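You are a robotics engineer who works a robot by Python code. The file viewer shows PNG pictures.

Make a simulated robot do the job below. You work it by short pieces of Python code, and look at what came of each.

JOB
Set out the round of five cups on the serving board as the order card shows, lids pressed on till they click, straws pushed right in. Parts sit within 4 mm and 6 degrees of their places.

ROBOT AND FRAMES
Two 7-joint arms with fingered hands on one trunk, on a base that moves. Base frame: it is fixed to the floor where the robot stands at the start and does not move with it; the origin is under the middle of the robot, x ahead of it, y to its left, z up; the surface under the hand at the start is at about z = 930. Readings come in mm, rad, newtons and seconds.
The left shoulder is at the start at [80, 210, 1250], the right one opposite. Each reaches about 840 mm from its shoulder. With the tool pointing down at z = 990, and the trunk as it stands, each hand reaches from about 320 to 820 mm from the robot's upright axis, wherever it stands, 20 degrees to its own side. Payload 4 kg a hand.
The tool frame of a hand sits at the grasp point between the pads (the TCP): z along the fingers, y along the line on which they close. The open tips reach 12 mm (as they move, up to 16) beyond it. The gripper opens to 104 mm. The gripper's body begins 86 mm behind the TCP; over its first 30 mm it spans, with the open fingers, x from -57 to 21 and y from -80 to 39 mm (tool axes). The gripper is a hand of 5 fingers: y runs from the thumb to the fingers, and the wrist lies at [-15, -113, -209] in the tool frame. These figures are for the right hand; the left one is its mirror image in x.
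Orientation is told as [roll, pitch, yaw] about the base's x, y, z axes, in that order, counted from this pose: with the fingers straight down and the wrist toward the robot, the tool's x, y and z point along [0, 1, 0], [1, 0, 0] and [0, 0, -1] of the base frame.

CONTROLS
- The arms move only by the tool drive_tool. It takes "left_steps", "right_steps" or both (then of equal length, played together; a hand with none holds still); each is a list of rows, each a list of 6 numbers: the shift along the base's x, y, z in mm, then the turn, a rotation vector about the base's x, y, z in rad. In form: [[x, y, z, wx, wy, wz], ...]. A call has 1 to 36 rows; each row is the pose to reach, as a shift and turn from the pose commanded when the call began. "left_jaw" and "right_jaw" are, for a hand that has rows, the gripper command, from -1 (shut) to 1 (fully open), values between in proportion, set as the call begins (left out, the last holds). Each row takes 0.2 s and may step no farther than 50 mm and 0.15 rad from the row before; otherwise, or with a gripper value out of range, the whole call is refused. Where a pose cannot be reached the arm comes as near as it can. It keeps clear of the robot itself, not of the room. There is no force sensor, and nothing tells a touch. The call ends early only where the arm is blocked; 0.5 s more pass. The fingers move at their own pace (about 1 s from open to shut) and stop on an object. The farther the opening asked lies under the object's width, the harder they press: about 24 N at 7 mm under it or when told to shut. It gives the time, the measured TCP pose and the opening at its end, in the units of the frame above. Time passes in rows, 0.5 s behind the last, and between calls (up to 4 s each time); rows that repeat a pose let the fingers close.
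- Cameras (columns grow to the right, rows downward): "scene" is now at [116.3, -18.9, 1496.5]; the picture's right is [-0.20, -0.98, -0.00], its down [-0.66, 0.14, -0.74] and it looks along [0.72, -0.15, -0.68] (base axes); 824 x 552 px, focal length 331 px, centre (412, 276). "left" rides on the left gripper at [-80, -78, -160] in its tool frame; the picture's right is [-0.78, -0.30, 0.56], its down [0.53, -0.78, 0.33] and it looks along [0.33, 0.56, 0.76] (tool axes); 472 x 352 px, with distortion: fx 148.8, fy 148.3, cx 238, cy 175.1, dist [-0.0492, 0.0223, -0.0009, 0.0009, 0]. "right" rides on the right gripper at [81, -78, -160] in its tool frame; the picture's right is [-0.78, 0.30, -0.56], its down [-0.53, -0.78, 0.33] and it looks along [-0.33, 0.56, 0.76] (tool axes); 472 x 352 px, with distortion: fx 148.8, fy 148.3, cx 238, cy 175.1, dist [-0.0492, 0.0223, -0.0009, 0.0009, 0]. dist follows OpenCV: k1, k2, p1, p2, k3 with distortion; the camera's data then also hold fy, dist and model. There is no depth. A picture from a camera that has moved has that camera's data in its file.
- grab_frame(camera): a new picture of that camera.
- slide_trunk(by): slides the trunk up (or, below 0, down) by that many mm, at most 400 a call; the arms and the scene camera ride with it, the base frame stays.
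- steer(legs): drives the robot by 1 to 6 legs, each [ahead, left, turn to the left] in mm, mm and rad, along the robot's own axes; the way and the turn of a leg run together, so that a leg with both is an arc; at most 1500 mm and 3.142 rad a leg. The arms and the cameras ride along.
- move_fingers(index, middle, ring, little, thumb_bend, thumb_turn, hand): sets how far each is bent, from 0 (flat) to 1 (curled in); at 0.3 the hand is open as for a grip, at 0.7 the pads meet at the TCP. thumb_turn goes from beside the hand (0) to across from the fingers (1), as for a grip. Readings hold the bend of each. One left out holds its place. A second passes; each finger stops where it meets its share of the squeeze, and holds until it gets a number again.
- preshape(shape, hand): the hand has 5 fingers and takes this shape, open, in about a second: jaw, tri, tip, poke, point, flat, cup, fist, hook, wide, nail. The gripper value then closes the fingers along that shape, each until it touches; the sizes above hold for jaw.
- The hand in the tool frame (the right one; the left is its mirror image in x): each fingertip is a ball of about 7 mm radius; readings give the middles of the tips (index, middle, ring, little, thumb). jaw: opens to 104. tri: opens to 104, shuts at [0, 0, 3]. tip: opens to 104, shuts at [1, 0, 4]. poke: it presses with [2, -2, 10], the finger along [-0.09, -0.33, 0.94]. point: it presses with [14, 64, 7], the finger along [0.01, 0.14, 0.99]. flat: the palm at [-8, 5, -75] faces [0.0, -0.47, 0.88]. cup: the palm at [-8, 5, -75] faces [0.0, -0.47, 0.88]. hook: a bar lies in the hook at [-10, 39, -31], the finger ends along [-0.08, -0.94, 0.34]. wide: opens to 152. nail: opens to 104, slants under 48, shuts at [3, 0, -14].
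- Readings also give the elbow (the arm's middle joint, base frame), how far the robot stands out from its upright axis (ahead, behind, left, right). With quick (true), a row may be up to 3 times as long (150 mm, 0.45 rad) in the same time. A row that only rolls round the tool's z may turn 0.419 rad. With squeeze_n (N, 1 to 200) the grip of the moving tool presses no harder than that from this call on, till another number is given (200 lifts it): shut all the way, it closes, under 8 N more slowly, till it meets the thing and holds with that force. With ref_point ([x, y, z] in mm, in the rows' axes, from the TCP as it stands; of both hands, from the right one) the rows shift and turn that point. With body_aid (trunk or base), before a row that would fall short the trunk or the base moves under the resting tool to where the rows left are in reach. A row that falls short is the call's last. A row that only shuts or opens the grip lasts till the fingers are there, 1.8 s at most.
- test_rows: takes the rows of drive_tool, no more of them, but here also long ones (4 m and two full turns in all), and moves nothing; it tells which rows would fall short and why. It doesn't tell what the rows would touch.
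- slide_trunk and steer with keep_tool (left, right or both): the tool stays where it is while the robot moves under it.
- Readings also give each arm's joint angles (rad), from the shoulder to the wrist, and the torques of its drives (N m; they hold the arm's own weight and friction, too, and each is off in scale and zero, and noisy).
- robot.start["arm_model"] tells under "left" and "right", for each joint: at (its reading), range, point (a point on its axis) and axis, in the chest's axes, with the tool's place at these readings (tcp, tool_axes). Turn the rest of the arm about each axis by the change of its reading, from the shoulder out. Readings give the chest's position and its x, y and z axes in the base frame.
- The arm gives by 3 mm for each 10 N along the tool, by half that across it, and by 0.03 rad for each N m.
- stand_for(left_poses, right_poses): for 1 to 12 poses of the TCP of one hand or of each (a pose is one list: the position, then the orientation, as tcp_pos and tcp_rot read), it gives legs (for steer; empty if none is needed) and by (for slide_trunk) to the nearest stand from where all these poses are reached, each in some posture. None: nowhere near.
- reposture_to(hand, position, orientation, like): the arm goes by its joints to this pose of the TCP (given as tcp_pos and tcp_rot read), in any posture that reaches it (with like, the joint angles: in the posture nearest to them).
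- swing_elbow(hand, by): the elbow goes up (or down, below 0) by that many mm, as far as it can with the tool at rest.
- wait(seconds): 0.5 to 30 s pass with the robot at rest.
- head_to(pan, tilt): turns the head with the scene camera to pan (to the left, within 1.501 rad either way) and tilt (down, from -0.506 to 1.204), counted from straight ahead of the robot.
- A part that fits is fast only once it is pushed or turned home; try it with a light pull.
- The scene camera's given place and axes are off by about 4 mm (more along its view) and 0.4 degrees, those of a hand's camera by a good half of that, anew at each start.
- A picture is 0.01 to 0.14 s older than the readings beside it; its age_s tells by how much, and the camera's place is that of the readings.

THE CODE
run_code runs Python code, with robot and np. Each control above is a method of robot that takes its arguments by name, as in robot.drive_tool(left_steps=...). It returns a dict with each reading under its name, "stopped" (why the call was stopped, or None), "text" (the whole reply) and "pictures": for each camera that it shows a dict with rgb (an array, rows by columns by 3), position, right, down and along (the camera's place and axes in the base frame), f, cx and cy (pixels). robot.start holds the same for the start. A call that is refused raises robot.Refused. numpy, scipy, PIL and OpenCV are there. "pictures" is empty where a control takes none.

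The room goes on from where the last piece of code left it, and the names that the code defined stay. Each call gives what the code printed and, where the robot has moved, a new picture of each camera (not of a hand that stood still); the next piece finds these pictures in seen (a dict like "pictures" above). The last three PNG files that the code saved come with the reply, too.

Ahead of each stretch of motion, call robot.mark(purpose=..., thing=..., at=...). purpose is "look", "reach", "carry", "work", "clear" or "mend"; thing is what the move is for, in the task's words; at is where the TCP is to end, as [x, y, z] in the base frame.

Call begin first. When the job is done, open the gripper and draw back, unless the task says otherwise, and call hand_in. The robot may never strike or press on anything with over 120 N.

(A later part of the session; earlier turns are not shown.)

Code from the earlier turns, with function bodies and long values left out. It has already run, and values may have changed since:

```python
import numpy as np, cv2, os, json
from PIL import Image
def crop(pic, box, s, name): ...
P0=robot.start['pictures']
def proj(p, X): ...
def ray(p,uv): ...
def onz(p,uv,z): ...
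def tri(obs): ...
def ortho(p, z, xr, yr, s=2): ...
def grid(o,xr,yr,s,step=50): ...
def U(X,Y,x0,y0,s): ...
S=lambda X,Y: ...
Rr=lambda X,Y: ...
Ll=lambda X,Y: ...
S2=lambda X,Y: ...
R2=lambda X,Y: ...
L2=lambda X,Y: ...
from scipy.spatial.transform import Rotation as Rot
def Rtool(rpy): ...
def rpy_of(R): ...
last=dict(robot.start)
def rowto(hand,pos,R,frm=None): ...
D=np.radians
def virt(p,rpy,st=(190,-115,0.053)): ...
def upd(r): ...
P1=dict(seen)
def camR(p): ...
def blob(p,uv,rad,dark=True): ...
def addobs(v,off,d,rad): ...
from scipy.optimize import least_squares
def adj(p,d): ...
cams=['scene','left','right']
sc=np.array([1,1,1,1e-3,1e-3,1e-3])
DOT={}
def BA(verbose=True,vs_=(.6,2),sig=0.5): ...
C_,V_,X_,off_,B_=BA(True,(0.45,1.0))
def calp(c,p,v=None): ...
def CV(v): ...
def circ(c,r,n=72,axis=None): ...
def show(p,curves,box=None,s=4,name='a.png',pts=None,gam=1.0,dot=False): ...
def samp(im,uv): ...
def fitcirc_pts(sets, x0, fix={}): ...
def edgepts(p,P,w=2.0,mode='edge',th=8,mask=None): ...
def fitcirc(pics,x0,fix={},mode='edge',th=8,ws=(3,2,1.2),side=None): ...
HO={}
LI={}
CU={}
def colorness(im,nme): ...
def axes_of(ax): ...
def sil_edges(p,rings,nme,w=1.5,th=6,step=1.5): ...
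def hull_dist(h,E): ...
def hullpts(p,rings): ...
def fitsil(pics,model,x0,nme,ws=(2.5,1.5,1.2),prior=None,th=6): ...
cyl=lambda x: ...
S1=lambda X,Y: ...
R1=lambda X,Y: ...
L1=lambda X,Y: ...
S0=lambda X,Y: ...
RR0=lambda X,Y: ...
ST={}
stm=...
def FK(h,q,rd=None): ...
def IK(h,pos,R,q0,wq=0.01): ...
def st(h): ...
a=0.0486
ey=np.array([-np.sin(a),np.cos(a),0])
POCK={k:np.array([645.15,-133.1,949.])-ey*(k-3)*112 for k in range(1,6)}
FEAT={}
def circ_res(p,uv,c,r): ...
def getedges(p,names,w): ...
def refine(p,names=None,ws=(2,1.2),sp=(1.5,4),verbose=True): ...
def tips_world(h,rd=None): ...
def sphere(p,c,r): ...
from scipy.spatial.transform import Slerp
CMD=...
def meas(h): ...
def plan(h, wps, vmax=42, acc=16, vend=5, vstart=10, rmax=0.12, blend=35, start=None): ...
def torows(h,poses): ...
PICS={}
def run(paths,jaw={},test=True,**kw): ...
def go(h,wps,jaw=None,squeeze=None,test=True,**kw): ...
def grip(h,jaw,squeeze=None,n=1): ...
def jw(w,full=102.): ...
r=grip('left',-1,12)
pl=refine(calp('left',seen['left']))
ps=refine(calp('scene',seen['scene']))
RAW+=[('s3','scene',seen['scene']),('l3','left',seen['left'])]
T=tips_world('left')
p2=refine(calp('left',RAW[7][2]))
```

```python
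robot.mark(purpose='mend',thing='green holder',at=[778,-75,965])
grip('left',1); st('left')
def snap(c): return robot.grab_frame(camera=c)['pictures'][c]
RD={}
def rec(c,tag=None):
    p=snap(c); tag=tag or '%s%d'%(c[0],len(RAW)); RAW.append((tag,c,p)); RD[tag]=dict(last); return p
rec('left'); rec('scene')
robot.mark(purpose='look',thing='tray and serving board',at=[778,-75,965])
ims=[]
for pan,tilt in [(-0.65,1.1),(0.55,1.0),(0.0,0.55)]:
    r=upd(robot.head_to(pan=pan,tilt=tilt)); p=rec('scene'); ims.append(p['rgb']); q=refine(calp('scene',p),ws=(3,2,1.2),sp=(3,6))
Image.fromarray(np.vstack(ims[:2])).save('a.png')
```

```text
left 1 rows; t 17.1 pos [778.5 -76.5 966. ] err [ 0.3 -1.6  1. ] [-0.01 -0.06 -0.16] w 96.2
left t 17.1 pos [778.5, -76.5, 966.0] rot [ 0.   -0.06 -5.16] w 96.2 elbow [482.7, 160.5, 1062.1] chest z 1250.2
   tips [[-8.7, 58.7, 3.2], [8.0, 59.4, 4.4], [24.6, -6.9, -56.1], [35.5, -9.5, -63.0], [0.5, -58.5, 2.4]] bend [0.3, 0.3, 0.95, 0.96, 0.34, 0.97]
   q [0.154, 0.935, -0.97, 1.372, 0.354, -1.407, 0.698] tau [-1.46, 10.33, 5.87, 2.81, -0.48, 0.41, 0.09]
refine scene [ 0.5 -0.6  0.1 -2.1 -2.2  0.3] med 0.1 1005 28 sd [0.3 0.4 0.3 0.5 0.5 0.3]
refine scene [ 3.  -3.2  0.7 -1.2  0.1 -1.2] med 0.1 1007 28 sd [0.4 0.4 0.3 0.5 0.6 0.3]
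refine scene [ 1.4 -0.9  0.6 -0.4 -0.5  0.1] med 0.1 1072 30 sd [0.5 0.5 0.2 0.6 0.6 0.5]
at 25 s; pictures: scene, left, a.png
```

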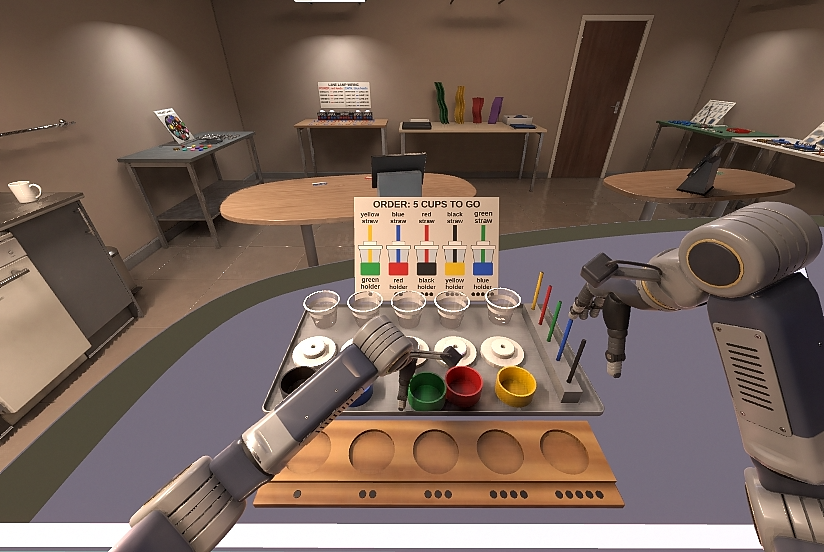

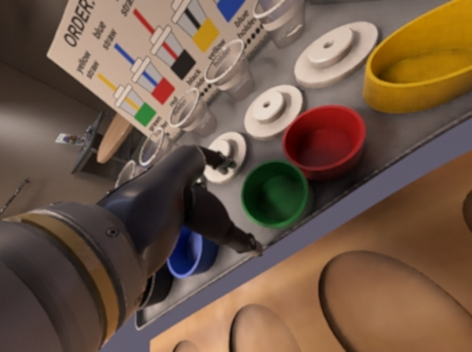

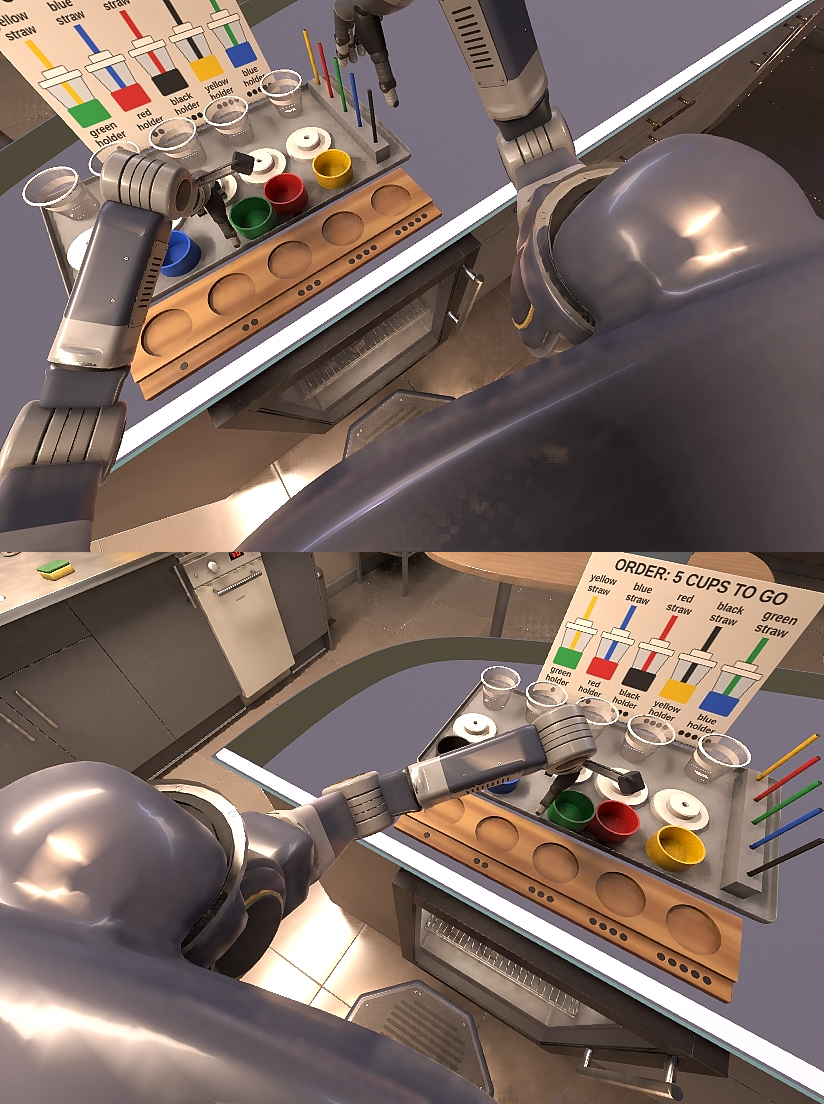

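```python
EDG={}
def collect(tag,c,p,names=None):
    q=refine(calp(c,p),names,ws=(3,2,1.2),sp=(2,5),verbose=False); EDG[tag]=(c,p,q['E']); return q
for tag,c,p in RAW:
    if tag!='l3' and tag!='s3': collect(tag,c,p)
print({t:len(v[2]) for t,v in EDG.items()})
GP=dict(bx=645.15,by=-133.1,bz=949.,ba=48.6,pr=40.15,do=-67.2,dz=942.4,dr=6.0,ds=16.,lz=944.6,lr=49.9,cz=1006.2,cr=43.75)
for k in range(1,6): GP['L%dx'%k],GP['L%dy'%k]=LI[k][:2]; GP['C%dx'%k],GP['C%dy'%k]=CU[k][:2]
def geo(G):
    a=G['ba']*1e-3; ex=np.array([np.cos(a),np.sin(a),0]); ey=np.array([-np.sin(a),np.cos(a),0]); o={}
    for k in range(1,6):
        o['P%d'%k]=(np.array([G['bx'],G['by'],G['bz']])-ey*(k-3)*112,G['pr'])
        o['L%d'%k]=(np.array([G['L%dx'%k],G['L%dy'%k],G['lz']]),G['lr']); o['C%d'%k]=(np.array([G['C%dx'%k],G['C%dy'%k],G['cz']]),G['cr'])
    for n,(k,j) in DOT.items(): o[n]=(np.array([G['bx'],G['by'],G['dz']])+ex*G['do']-ey*(k*112+j*G['ds']),G['dr'])
    return o
def circ_res_v(p,uv,c,r):
    d=ray(p,uv); t=(c[:,2]-p['position'][2])/d[:,2]; Q=p['position']+t[:,None]*d
    d=Q[:,:2]-c[:,:2]; n=d/np.linalg.norm(d,axis=1,keepdims=True)
    Pn=np.c_[c[:,:2]+n*r[:,None],c[:,2]]; t=np.c_[-n[:,1],n[:,0],0*n[:,0]]
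    a=proj(p,Pn); tt=proj(p,Pn+0.1*t)-a; tt/=np.linalg.norm(tt,axis=1,keepdims=True)
    return (uv-a)[:,0]*tt[:,1]-(uv-a)[:,1]*tt[:,0]
def ray(p,uv):
    uv=np.atleast_2d(np.array(uv,float))
    xd=(uv[:,0]-p['cx'])/p['f']; yd=(uv[:,1]-p['cy'])/p.get('fy',p['f'])
    x,y=xd.copy(),yd.copy()
    if 'dist' in p:
        k1,k2,p1,p2,k3=p['dist']
        for _ in range(9):
            r2=x*x+y*y; f=1+k1*r2+k2*r2**2
            x=(xd-(2*p1*x*y+p2*(r2+2*x*x)))/f; y=(yd-(p1*(r2+2*y*y)+2*p2*x*y))/f
    d=x[:,None]*p['right']+y[:,None]*p['down']+p['along']
    return d/np.linalg.norm(d,axis=1,keepdims=True)
def BA2(sig=0.45,vp=(0.5,1.0),iters=4,verbose=True):
    global C_,off_,GP
    vs=list(EDG); gk=list(GP); nv=len(vs); ng=len(gk)
    # x: 3*(6 mount+2 centre+1 edge bias), geometry, views
    x=np.concatenate([np.r_[C_[c]/sc,off_[c],0] for c in cams]+[[GP[k] for k in gk],np.zeros(6*nv)]); n0=27+ng
    sd=np.concatenate([[3,3,4,5,5,5,.4,.4,.3],[1.8,1.8,2.5,3,3,3,.4,.4,.3],[1.8,1.8,2.5,3,3,3,.4,.4,.3],np.full(ng,20.),np.tile([vp[0]]*3+[vp[1]]*3,nv)])
    mu=x.copy(); mu[:27]=np.tile([0,0,0,0,0,0,-.5,-.5,0],3)
    dat={}
    for v in vs:
        c,p,E=EDG[v]; nm=list(E); dat[v]=(np.vstack([E[n] for n in nm]),nm,np.concatenate([[i]*len(E[n]) for i,n in enumerate(nm)]))
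    def fv(i,x):
        v=vs[i]; c,p,_=EDG[v]; k=cams.index(c)*9; uv,nm,ix=dat[v]
        q=adj(p,(x[k:k+6]+x[n0+6*i:n0+6*i+6])*sc); q['cx']=p['cx']+x[k+6]; q['cy']=p['cy']+x[k+7]
        g=geo(dict(zip(gk,x[27:n0]))); cc=np.array([g[n][0] for n in nm])[ix]; rr=np.array([g[n][1] for n in nm])[ix]
        sg=np.array([{'P':1,'d':1,'L':-1,'C':0}[n[0]] for n in nm])[ix]
        return circ_res_v(q,uv,cc,rr)+x[k+8]*sg
    for it in range(iters):
        H=np.diag(1/sd**2); b=-(x-mu)/sd**2; med=[]
        for i,v in enumerate(vs):
            r=fv(i,x); k=cams.index(EDG[v][0])*9; cols=list(range(k,k+9))+list(range(27,n0))+list(range(n0+6*i,n0+6*i+6))
            J=np.zeros((len(r),len(cols)))
            for j,cx in enumerate(cols):
                y=x.copy(); y[cx]+=0.01; J[:,j]=(fv(i,y)-r)/0.01
            w=1/(1+(r/(0.3 if it>0 else 1))**2)/sig**2; H[np.ix_(cols,cols)]+=J.T@(J*w[:,None]); b[cols]-=J.T@(w*r); med.append(np.median(np.abs(r)))
        x=x+np.linalg.solve(H,b)
    s=np.sqrt(np.diag(np.linalg.inv(H)))
    for i,c in enumerate(cams):
        C_[c]=x[9*i:9*i+6]*sc; off_[c]=x[9*i+6:9*i+8]
        with np.printoptions(precision=2): print(c,x[9*i:9*i+9],s[9*i:9*i+6])
    GP=dict(zip(gk,x[27:n0])); print({k:round(float(v),1) for k,v in GP.items()}); print('sd',s[27:31])
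    for i,v in enumerate(vs):
        V_[v]=x[n0+6*i:n0+6*i+6]*sc
        if verbose: print(v,x[n0+6*i:n0+6*i+6],round(med[i],2))
    for n,(c,r) in geo(GP).items():
        if n in FEAT: FEAT[n]['c']=c; FEAT[n]['r']=r
import time; t0=time.time(); BA2(); print(time.time()-t0)
```

```text
{'s0': 29, 'r0': 22, 'l0': 19, 's1': 27, 'r1': 24, 'l1': 21, 's2': 28, 'l2': 11, 'l10': 11, 's11': 29, 's12': 28, 's13': 28, 's14': 30}
scene [  3.67  -5.66  -0.66 -12.64  -1.92   0.45  -0.64  -0.41   0.02] [0.58 0.74 0.9  0.82 0.84 0.87]
left [ 2.08  4.86  1.03 -0.24  2.13  2.85 -0.55 -0.56 -0.03] [0.77 0.67 0.92 0.98 0.83 0.96]
right [ 1.81  1.26 -0.34  1.52  1.15 -0.07 -0.45 -0.65  0.02] [0.83 0.74 0.95 1.11 1.03 1.1 ]
{'bx': 641.2, 'by': -135.9, 'bz': 949.4, 'ba': 48.8, 'pr': 40.0, 'do': -67.0, 'dz': 942.9, 'dr': 5.7, 'ds': 16.0, 'lz': 944.6, 'lr': 49.8, 'cz': 1006.1, 'cr': 43.5, 'L1x': 872.3, 'L1y': 150.9, 'C1x': 988.1, 'C1y': 156.7, 'L2x': 877.8, 'L2y': 38.9, 'C2x': 993.8, 'C2y': 44.8, 'L3x': 883.2, 'L3y': -72.9, 'C3x': 999.3, 'C3y': -66.9, 'L4x': 888.5, 'L4y': -184.8, 'C4x': 1004.6, 'C4y': -178.8, 'L5x': 893.9, 'L5y': -296.5, 'C5x': 1023.8, 'C5y': -311.9}
sd [0.6 0.7 1.  1.1]
s0 [-0.2 -0.  -0.   0.1  0.2 -0. ] 0.1
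r0 [ 0.8 -0.3 -0.4 -0.2  0.2  1.1] 0.1
l0 [ 0.4  0.4 -0.4  1.  -0.7  0.6] 0.1
s1 [-0.1  0.3 -0.4 -0.  -0.2  0.2] 0.09
r1 [-0.6  0.4  0.4  0.4 -0.1 -1.1] 0.09
l1 [-0.3  0.   0.3 -0.7 -0.1 -1.9] 0.11
s2 [ 0.  -0.1  0.2 -0.2  0.1  0. ] 0.09
l2 [-0.3 -0.2  0.1 -0.9  0.   0.6] 0.09
l10 [0.4 0.1 0.  0.6 1.1 1. ] 0.14
s11 [ 0.1 -0.1  0.2 -0.3  0.   0.1] 0.1
s12 [-0.1  0.1 -0.1 -0.2  0.3 -0.6] 0.11
s13 [ 0.3 -0.2 -0.1  0.  -0.6  0.3] 0.1
s14 [ 0.  -0.   0.3 -0.   0.2  0. ] 0.1
3.1169145107269287
at 25 s; pictures: none, as the robot has not moved
```

```python
RAWD=lambda t:[ (c,p) for tag,c,p in RAW if tag==t][0]
def CV(t): c,p=RAWD(t); return calp(c,p,t)
OLD=[CV(t) for t in('s0','r0','l0','s1','r1','l1','s2','l2')]; NOW=[CV(t) for t in('l10','s11','s12','s13','s14')]
pri=lambda x:(x[2:]-[970.4,936.7,38.5])*1
for nme,c,pics in (('green',(760,-117.5),NOW),('red',(779,-193),NOW),('blue',(769,34),OLD+NOW),('yellow',(784,-302),OLD+NOW),('black',(762,145),OLD)):
    x,e,n,_=fitsil(pics,cyl,[*c,970,936,38.5],nme,ws=(2.5,1.5,1.2),prior=pri); print(nme,x,e,n); HO[nme]=x
x,e,n,_=fitsil(OLD,cyl,[774,-78,970,936,38.5],'green',ws=(2.5,1.5,1.2),prior=pri); print('green before',x)
print(fitcirc(NOW,[*HO['green'][:2],970.4,38.3],side=(-1,0.0),ws=(1.2,1.0)),fitcirc(NOW,[*HO['green'][:2],970.4,34.5],ws=(1.2,1.0)))
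print(fitcirc(NOW,[*HO['yellow'][:2],970.4,34.5],ws=(1.2,1.0)))
for n in ST:
    x=ST[n]; c=x[3:5]+[-5,-2.5]
    x,e,m,_=fitsil([CV(t) for t in('s0','r0','s1','r1','l1','s2','s12','s13','s14')],stm,[*c,1082,*c,970,3.7],n,ws=(1.5,1.0,1.0)); print(n,x,e,m); ST[n]=x
print(fitcirc(NOW,[GP['L3x'],GP['L3y'],944.6,49.8],fix={2:944.6,3:49.8},mode='bright_in',side=(-1,0.1)))
q=CV('s13'); T=tips_world('left')
show(q,[sphere(q,t,7) for t in T]+cyl(HO['green']),(500,190,700,330),6,'a.png',dot=True,gam=0.7)
q=CV('s12'); show(q,[sphere(q,t,7) for t in T]+cyl(HO['green']),(170,150,350,290),6,'b.png',dot=True,gam=0.7)
q=CV('l10'); show(q,[sphere(q,t,7) for t in T]+cyl(HO['green']),(170,120,340,280),6,'c.png',dot=True,gam=0.7);
```

```text
green [ 760.4 -118.5  970.2  936.7   38.9] 0.18 348
red [ 779.1 -193.2  971.9  937.3   38.7] 0.19 417
blue [768.1  33.8 971.4 936.6  38.6] 0.2 736
yellow [ 784.2 -301.6  971.2  937.2   38.7] 0.2 1194
black [762.5 145.1 968.  936.3  38.2] 0.15 344
green before [773.7 -77.9 970.9 937.2  38.8]
(array([ 759.7, -118.7,  970.5,   38.5]), np.float64(0.19), 59) (array([ 760.2, -118.6,  970.6,   35.5]), np.float64(0.09), 330)
(array([ 784.4, -302.2,  970.6,   35.6]), np.float64(0.09), 280)
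yellow [1027.1 -396.5 1081.4 1028.5 -396.9  969.9    3.7] 0.1 483
red [ 965.5 -398.6 1082.6  969.1 -400.1  969.4    3.7] 0.1 496
green [ 906.7 -402.  1081.7  909.5 -403.4  968.4    3.6] 0.1 518
blue [ 845.5 -403.9 1082.9  849.7 -406.6  967.6    3.5] 0.1 518
black [ 787.7 -409.  1083.8  787.8 -409.2  968.6    3.8] 0.15 447
(array([883.5, -72.7, 944.6,  49.8]), np.float64(0.11), 98)
at 25 s; pictures: a.png, b.png, c.png
```

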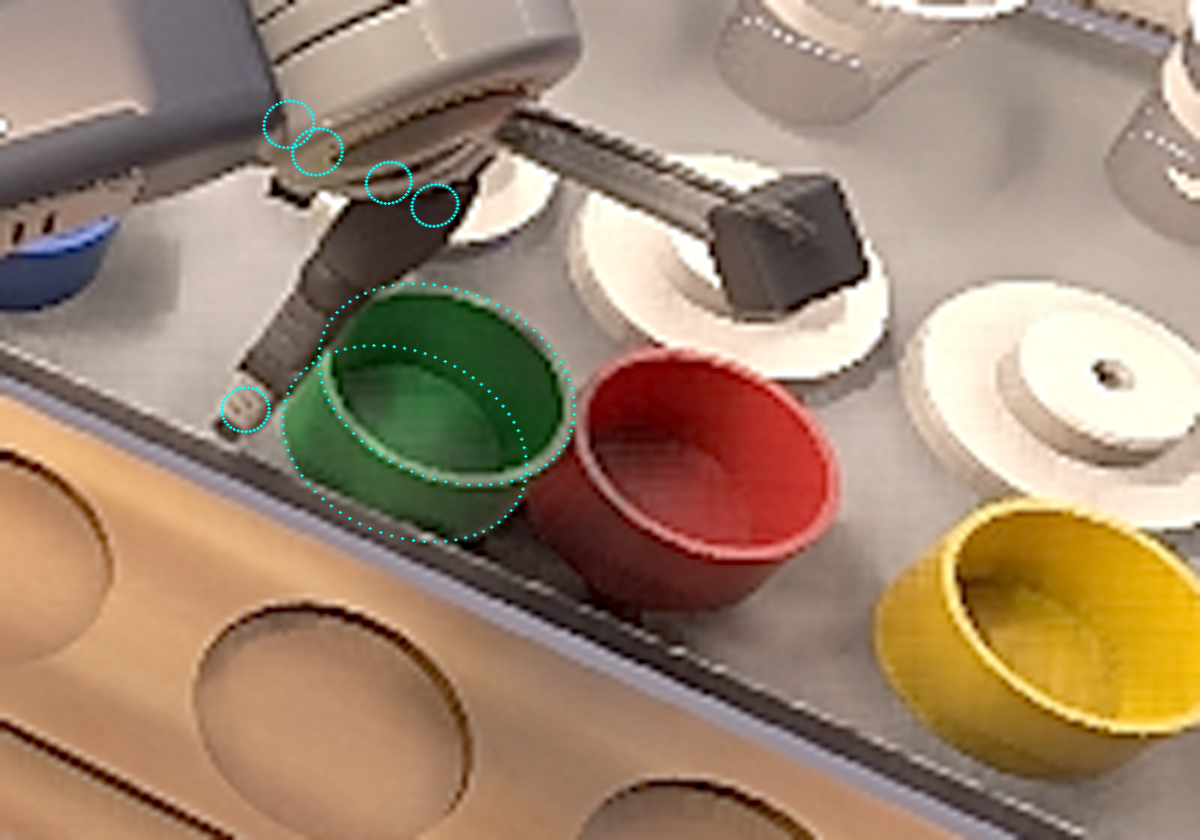

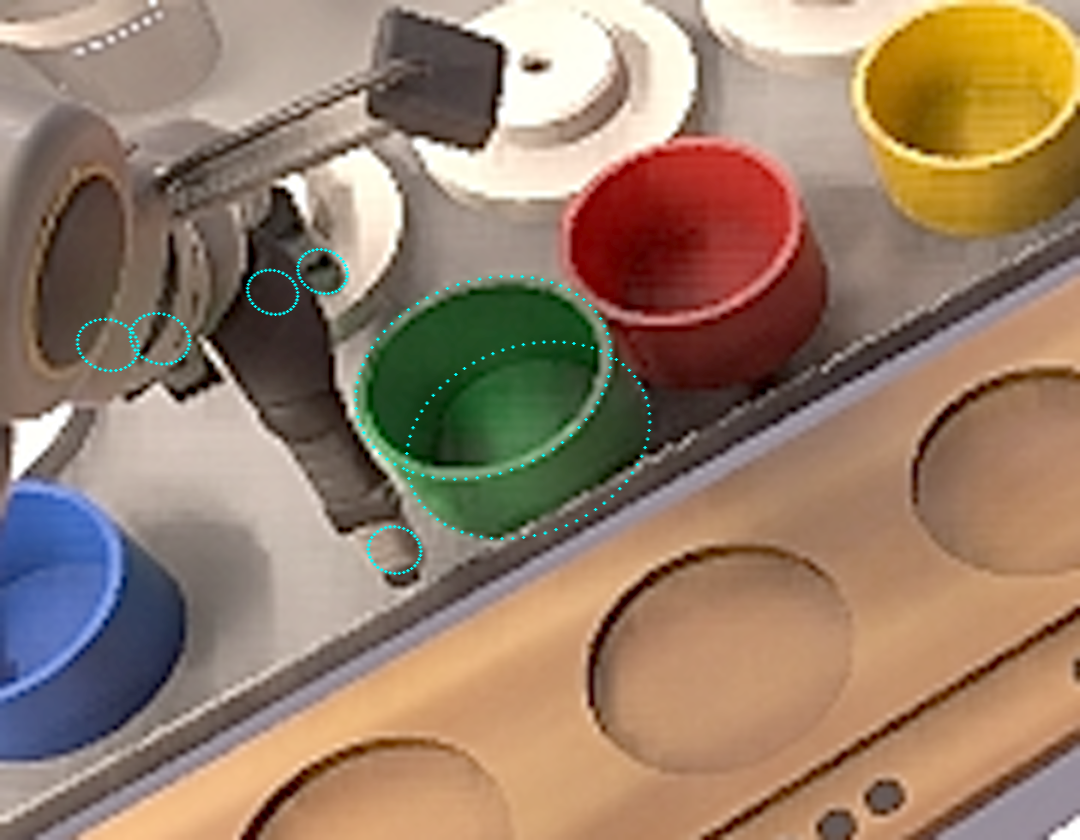

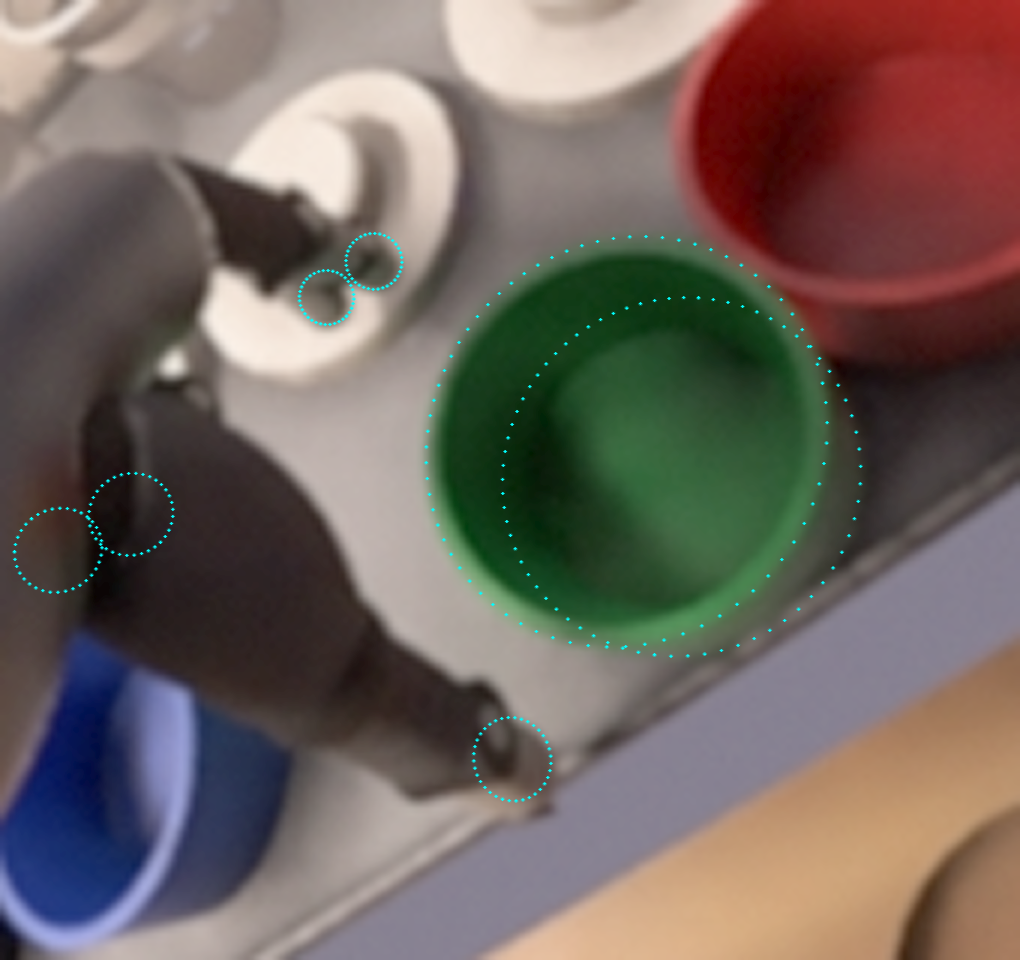

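```python
robot.mark(purpose='mend',thing='green holder',at=[760,-119,965])
go('left',[([761,-88,966],None),([760,-117.5,964.5],None)],jaw=jw(88),blend=12); st('left')
q=refine(calp('left',snap('left'))); T=tips_world('left')
x,e,n,_=fitsil([q],cyl,HO['green'],'green',ws=(2.5,1.5,1.2),prior=lambda x:(x[2:]-[970.5,936.7,38.5])*5); print(x,e,n)
show(q,[sphere(q,t,7) for t in T]+cyl(HO['green']),(170,120,340,280),6,'c.png',dot=True,gam=0.7);
```

```text
left 3 rows; t 26.4 pos [ 759.1 -119.9  966.5] err [-0.9 -2.4  2. ] [ 0.05 -0.06 -0.16] w 89.5
left t 26.4 pos [759.1, -119.9, 966.5] rot [ 0.06 -0.06 -5.16] w 89.5 elbow [493.1, 142.4, 1066.5] chest z 1250.0
   tips [[-8.5, 51.3, 3.7], [8.9, 51.4, 3.9], [24.6, -6.9, -56.1], [35.5, -9.5, -63.0], [0.4, -52.5, 2.7]] bend [0.35, 0.36, 0.95, 0.96, 0.35, 0.98]
   q [0.056, 0.953, -0.995, 1.372, 0.326, -1.45, 0.806] tau [-1.58, 10.42, 6.26, 2.36, -0.5, 0.38, 0.14]
refine left [-0.4 -0.  -0.5 -0.1 -0.8  0.5] med 0.11 522 11 sd [0.2 0.2 0.1 0.5 0.6 0.4]
[ 761.2 -118.2  970.5  936.7   38.5] 0.11 44
at 26 s; pictures: scene, left, c.png
```

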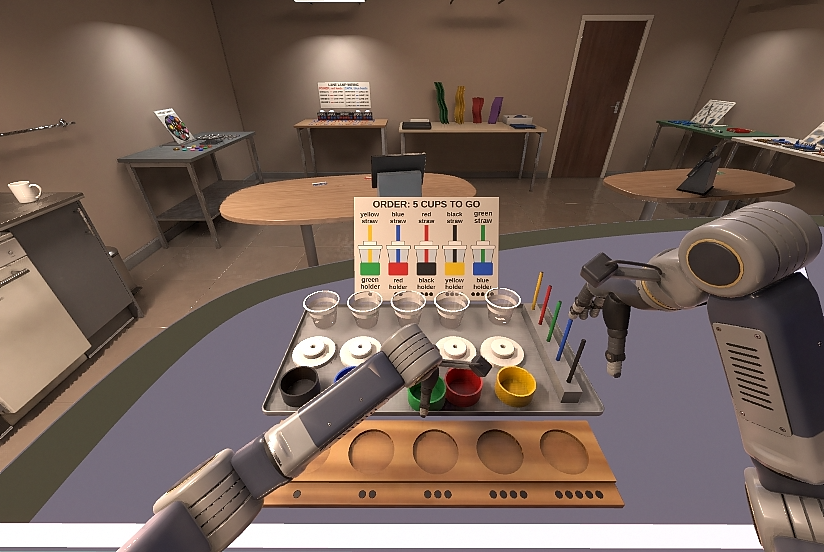

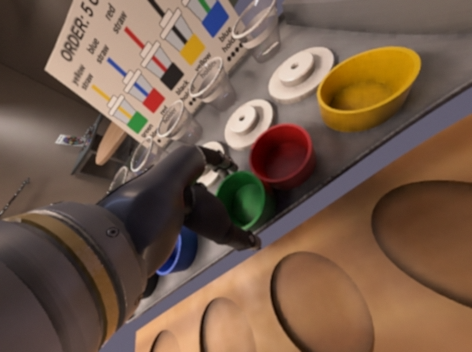

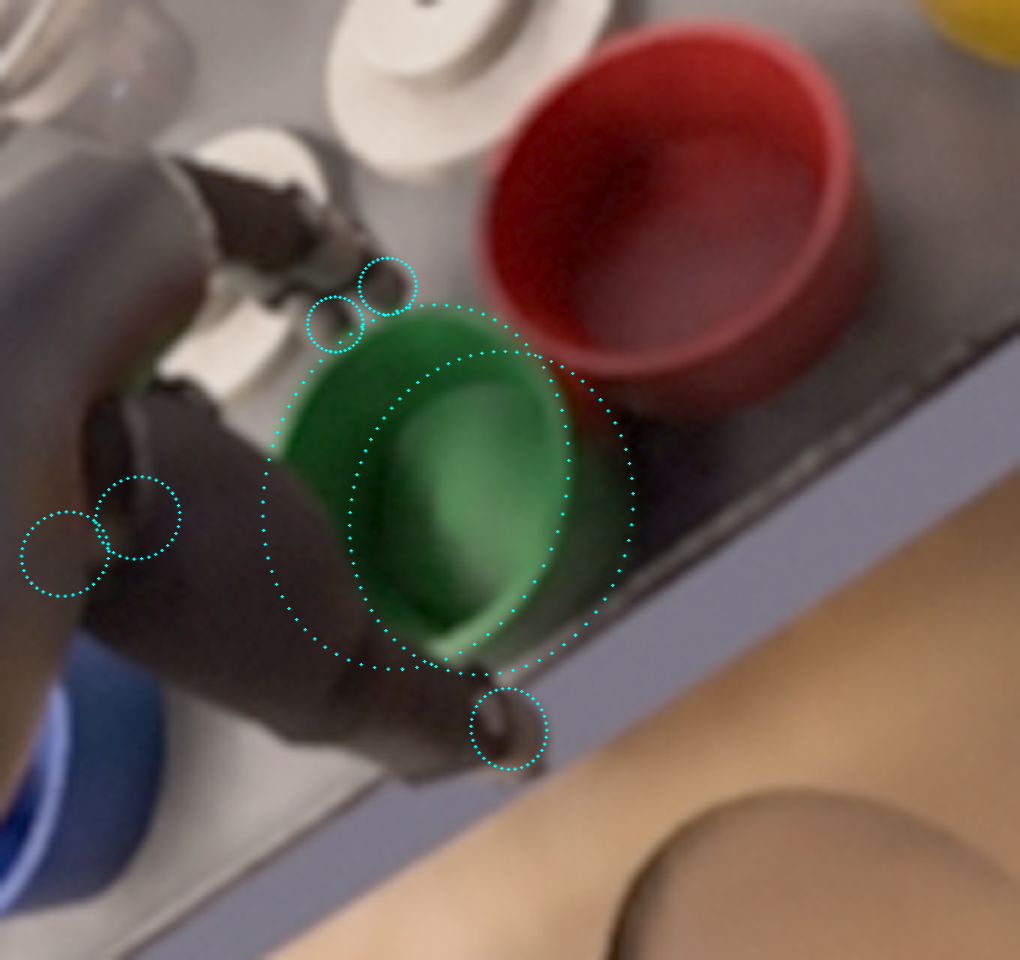

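```python
def toolpose_from_cam(q):
    # tool pose in the world from a (refined) hand-camera pose
    h=q['cam']; Rtc,ttc=HE[h]; Rw=camR(q)@Rtc.T; return q['position']-Rw@ttc,Rw
HE={}
def calc_HE():
    for h in('left','right'):
        Rs=[];ts=[]
        for tag,c,p in RAW:
            if c==h and tag in RD:
                rd=RD[tag]; R=Rtool(rd[h+'_tcp_rot']); q=calp(c,p); Rs.append(R.T@camR(q)); ts.append(R.T@(q['position']-rd[h+'_tcp_pos']))
        Rn=Rot.from_matrix(np.array(Rs)).mean().as_matrix(); 
        nom=np.array([-80.5 if h=='left' else 80.8,-77.7,-160.])
        t=nom+Rn@C_[h][:3]; print(h,len(ts),np.mean(ts,0),t); HE[h]=(Rn,(np.sum(ts,0)+3*t)/(len(ts)+3))
RD['l0']=RD['r0']=robot.start
RD['l1']=RD['r1']={'left_tcp_pos':[641.5,11.3,1159.3],'left_tcp_rot':[0.002,0.007,0.048],'right_tcp_pos':[695.9,-364.1,1173.5],'right_tcp_rot':[0.003,0.004,0.045]}
RD['l2']={'left_tcp_pos':[777.9,-74.8,1041.4],'left_tcp_rot':list(D([0,-0.17,-5.16]))}
calc_HE(); print(toolpose_from_cam(q)[0])
def look(h,names=None,keep=True,verbose=False):
    p=rec(h); tag=RAW[-1][0]; q=refine(calp(h,p),names,sp=(0.8,1.8),verbose=verbose)
    if keep and len(q['E'])>=4: EDG[tag]=(h,p,q['E'])
    q['tag']=tag
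    return q
def inner(q,x): return fitcirc([q],[x[0],x[1],x[2],35.5],fix={2:x[2],3:35.5},ws=(3,1.5,1.0))
go('left',[(CMD['left'][0]+[0.7,1.2,-2.5],None)])
grip('left',jw(70),12); st('left')
q=look('left'); T=tips_world('left'); print(toolpose_from_cam(q)[0],inner(q,[760.3,-118.6,970.6]))
show(q,[sphere(q,t,7) for t in T]+cyl(HO['green']),(170,120,340,280),6,'c.png',dot=True,gam=0.7);
```

```text
left 4 [ -79.9  -81.3 -157. ] [ -79.2  -81.5 -156.4]
right 2 [  79.9  -77.7 -160.2] [  78.8  -78.3 -160.8]
[ 759.9 -120.   967. ]
left 1 rows; t 27.0 pos [ 761.6 -117.5  963. ] err [ 0.9 -1.2  1. ] [-0.02 -0.17 -0.16] w 89.6
left 1 rows; t 28.5 pos [ 761.8 -117.8  963.1] err [ 1.1 -1.5  1.1] [-0.02 -0.17 -0.16] w 74.8
left t 28.5 pos [761.8, -117.8, 963.1] rot [ 0.   -0.17 -5.16] w 74.8 elbow [492.5, 143.5, 1066.2] chest z 1250.0
   tips [[-9.1, 42.6, 4.5], [8.7, 42.9, 3.8], [24.8, -7.1, -62.5], [35.6, -6.7, -67.4], [-0.1, -42.5, 4.1]] bend [0.42, 0.43, 0.99, 1.0, 0.4, 0.99]
   q [0.061, 0.948, -0.997, 1.37, 0.325, -1.442, 0.803] tau [-1.68, 10.07, 5.46, 2.78, -0.32, 0.18, 0.04]
[ 761.1 -118.5  964.5] (array([ 760.2, -118.2,  970.6,   35.5]), np.float64(0.12), 37)
at 28 s; pictures: scene, left, c.png
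```

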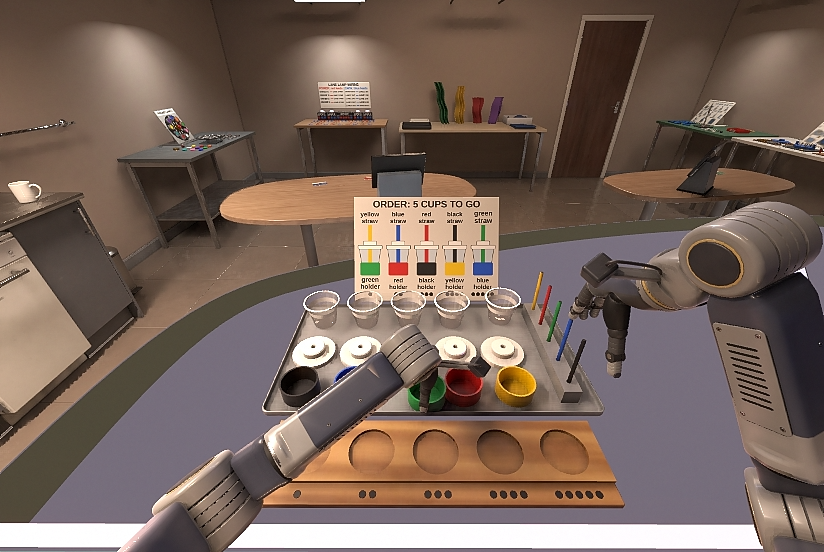

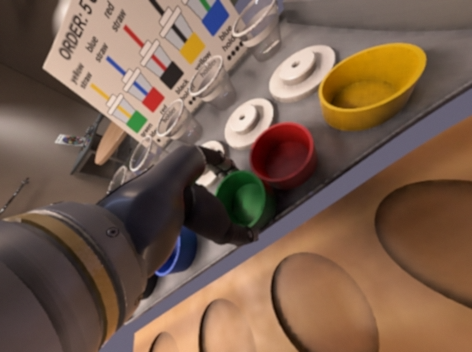

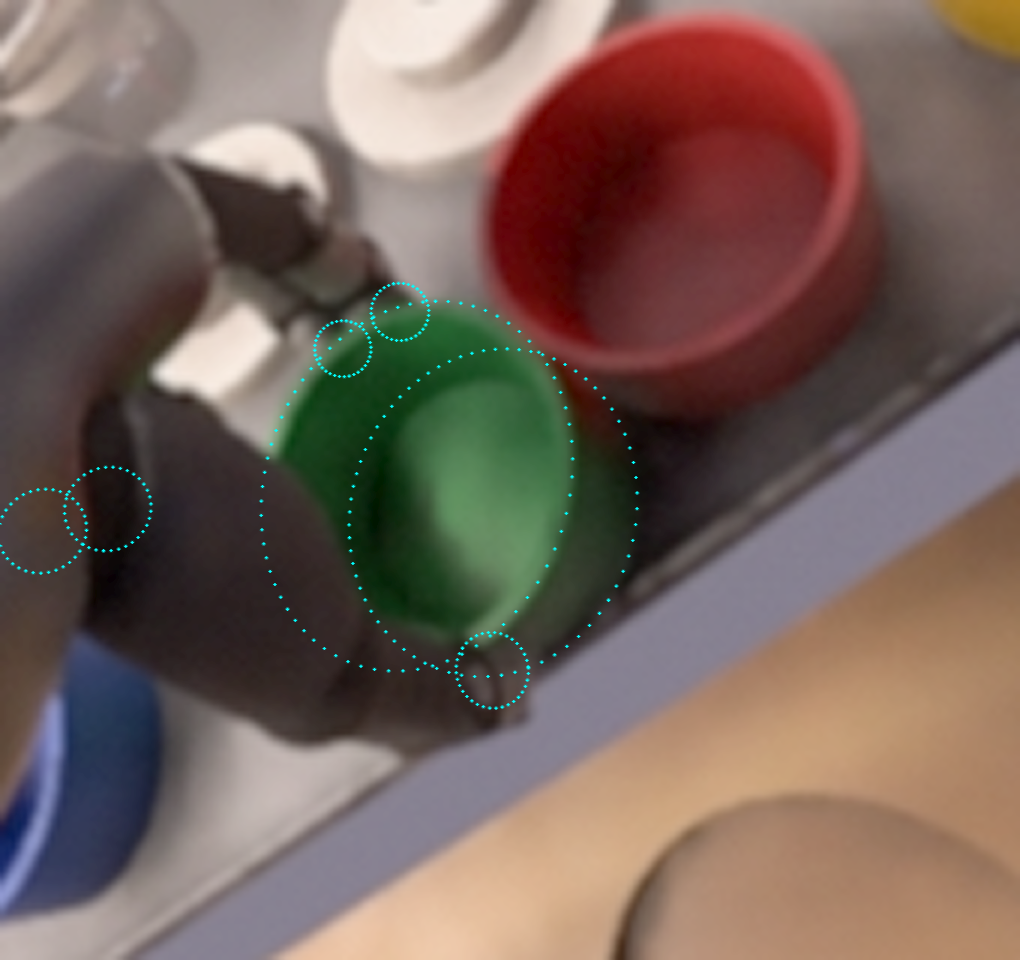

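```python
robot.mark(purpose='carry',thing='green holder',at=[630,88,970])
go('left',[(CMD['left'][0]+[0,2,28],None)]); st('left')
q=look('left'); s=look('scene'); T=tips_world('left'); print(toolpose_from_cam(q)[0])
def tcyl(x,r=38.4,hh=34):
    ax=np.array([x[3]*1e-2,x[4]*1e-2,1]); ax/=np.linalg.norm(ax); c=np.array(x[:3])
    return [circ(c,r,axis=ax),circ(c-ax*hh,r,axis=ax)]
x0=np.array([760.3,-116.6,998.6,0,0])
x,e,n,Es=fitsil([q,s],tcyl,x0,'green',ws=(2.5,1.5,1.2),prior=lambda x:(x-x0)*0.05); print(x,e,n)
show(q,[sphere(q,t,7) for t in T]+tcyl(x),(170,120,340,280),6,'c.png',dot=True,gam=0.7,pts=Es[0]);
show(s,[sphere(s,t,7) for t in T]+tcyl(x),(370,330,500,430),8,'b.png',dot=True,gam=0.7,pts=Es[1]);
```

```text
left 2 rows; t 29.3 pos [ 760.5 -114.8  989.6] err [-0.2 -0.5 -0.4] [-0.01 -0.06 -0.16] w 74.7
left t 29.3 pos [760.5, -114.8, 989.6] rot [ 0.   -0.06 -5.16] w 74.7 elbow [499.9, 141.5, 1076.9] chest z 1250.0
   tips [[-9.1, 42.6, 4.5], [8.7, 42.9, 3.8], [24.7, -5.4, -65.1], [36.8, -5.3, -69.0], [-0.1, -43.9, 4.0]] bend [0.42, 0.43, 1.0, 1.0, 0.4, 0.99]
   q [0.056, 0.99, -0.963, 1.393, 0.354, -1.501, 0.785] tau [-1.66, 11.16, 6.44, 2.69, -0.49, 0.38, 0.1]
[ 760.8 -115.5  990.7]
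[ 758.4 -115.2  996.6   -5.8   -0.9] 0.16 105
at 29 s; pictures: scene, left, c.png, b.png
```

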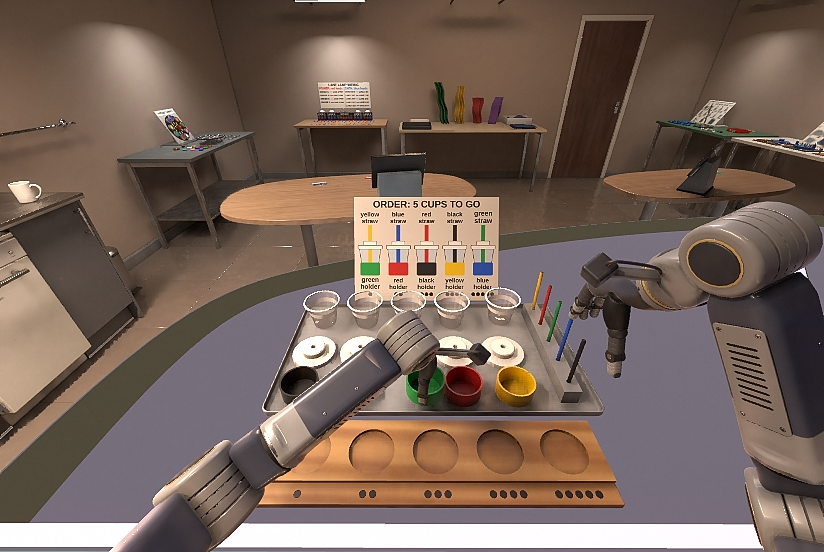

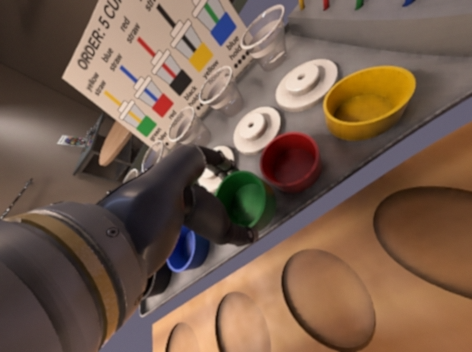

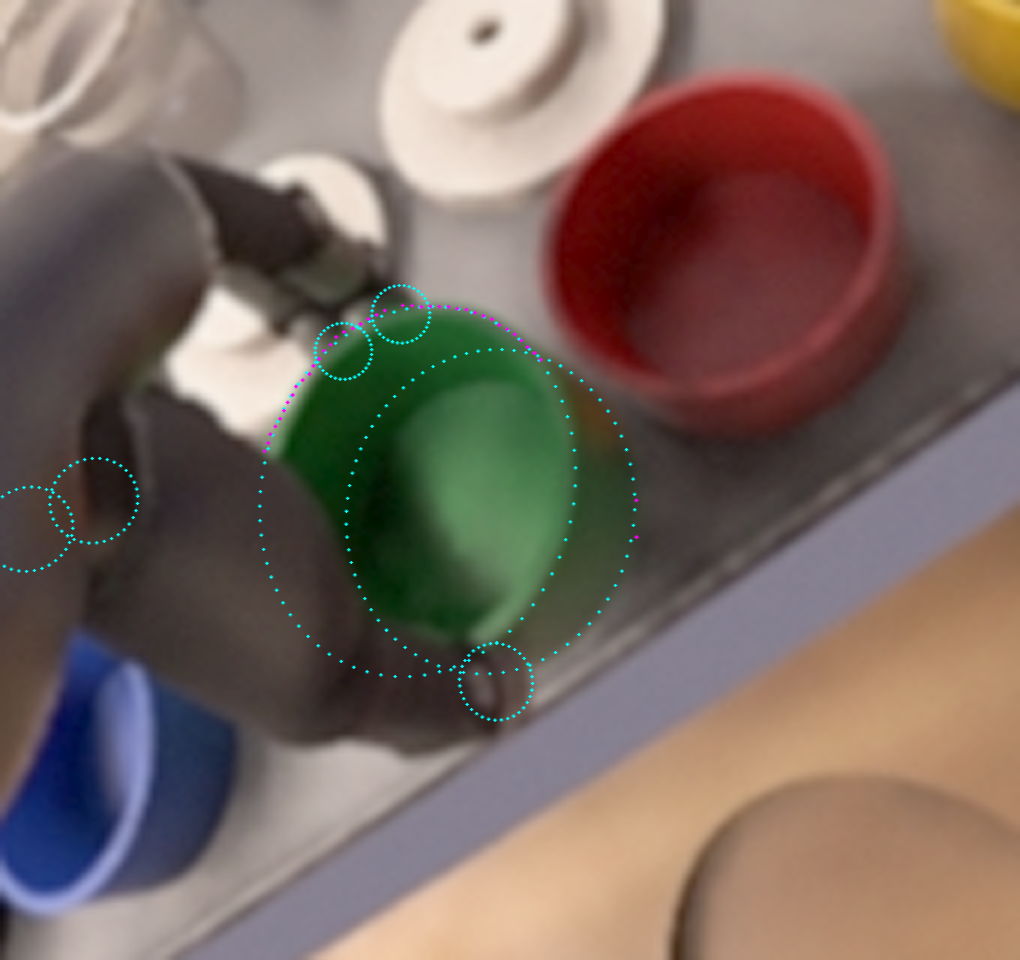

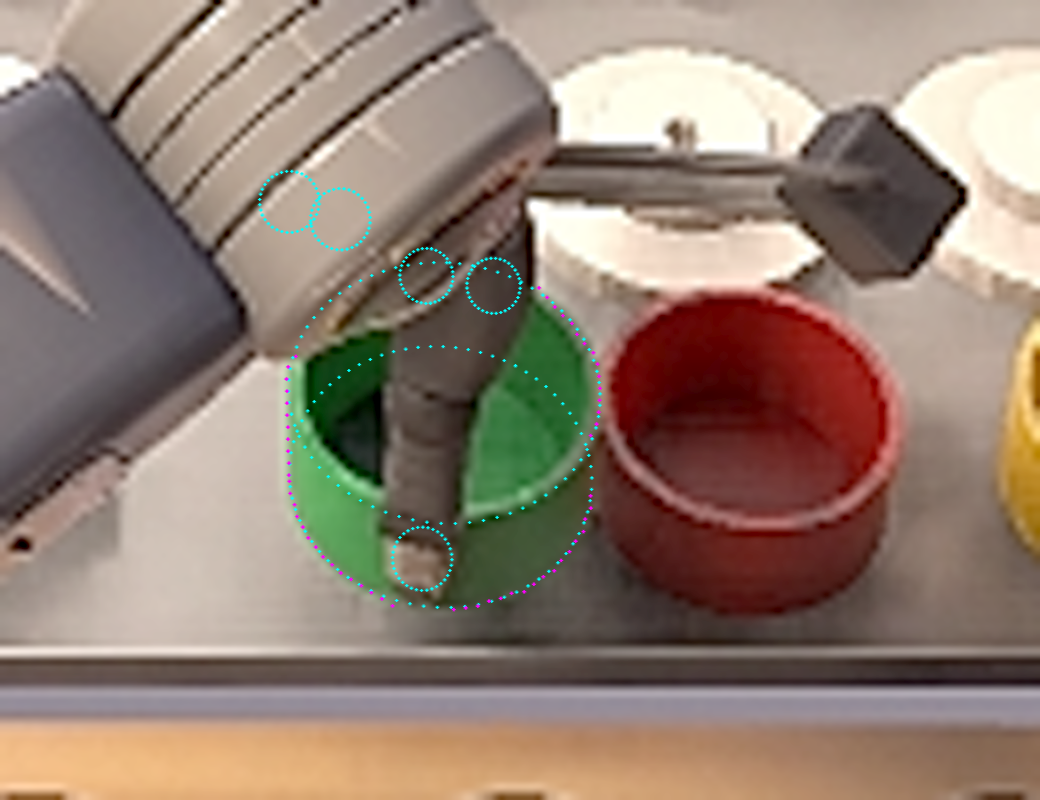

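```python
POCK={k:FEAT['P%d'%k]['c'] for k in range(1,6)}; print(POCK)
go('left',[([725,-70,1008],None),([640,72,1003],None),([631.5,88,984],None)]); 
q=look('left'); s=look('scene'); T=tips_world('left'); tp=toolpose_from_cam(q)[0]; print(tp,len(q['E']))
x0=np.array([tp[0]-1,tp[1],tp[2]+6,0,0])
x,e,n,Es=fitsil([q,s],tcyl,x0,'green',ws=(2.5,1.5,1.2),prior=lambda x:(x-x0)*0.05); print(x,e,n)
show(q,[sphere(q,t,7) for t in T]+tcyl(x)+[(circ(POCK[1],40),(255,255,0))],(170,120,340,280),6,'c.png',dot=True,gam=0.7,pts=Es[0]);
show(s,[sphere(s,t,7) for t in T]+tcyl(x)+[(circ(POCK[1],40),(255,255,0))],(240,390,370,490),8,'b.png',dot=True,gam=0.7,pts=Es[1]);
```

```text
{1: array([630.3,  87.8, 949.4]), 2: array([635.7, -24.1, 949.4]), 3: array([ 641.2, -135.9,  949.4]), 4: array([ 646.7, -247.8,  949.4]), 5: array([ 652.1, -359.7,  949.4])}
left 8 rows; t 31.4 pos [632.4  90.6 982.9] err [ 0.9  2.6 -1.1] [-0.03 -0.29 -0.21] w 74.8
[632.2  88.9 983.6] 14
[627.5  88.4 992.5  -8.8   3. ] 0.21 130
at 31 s; pictures: scene, left, c.png, b.png
```

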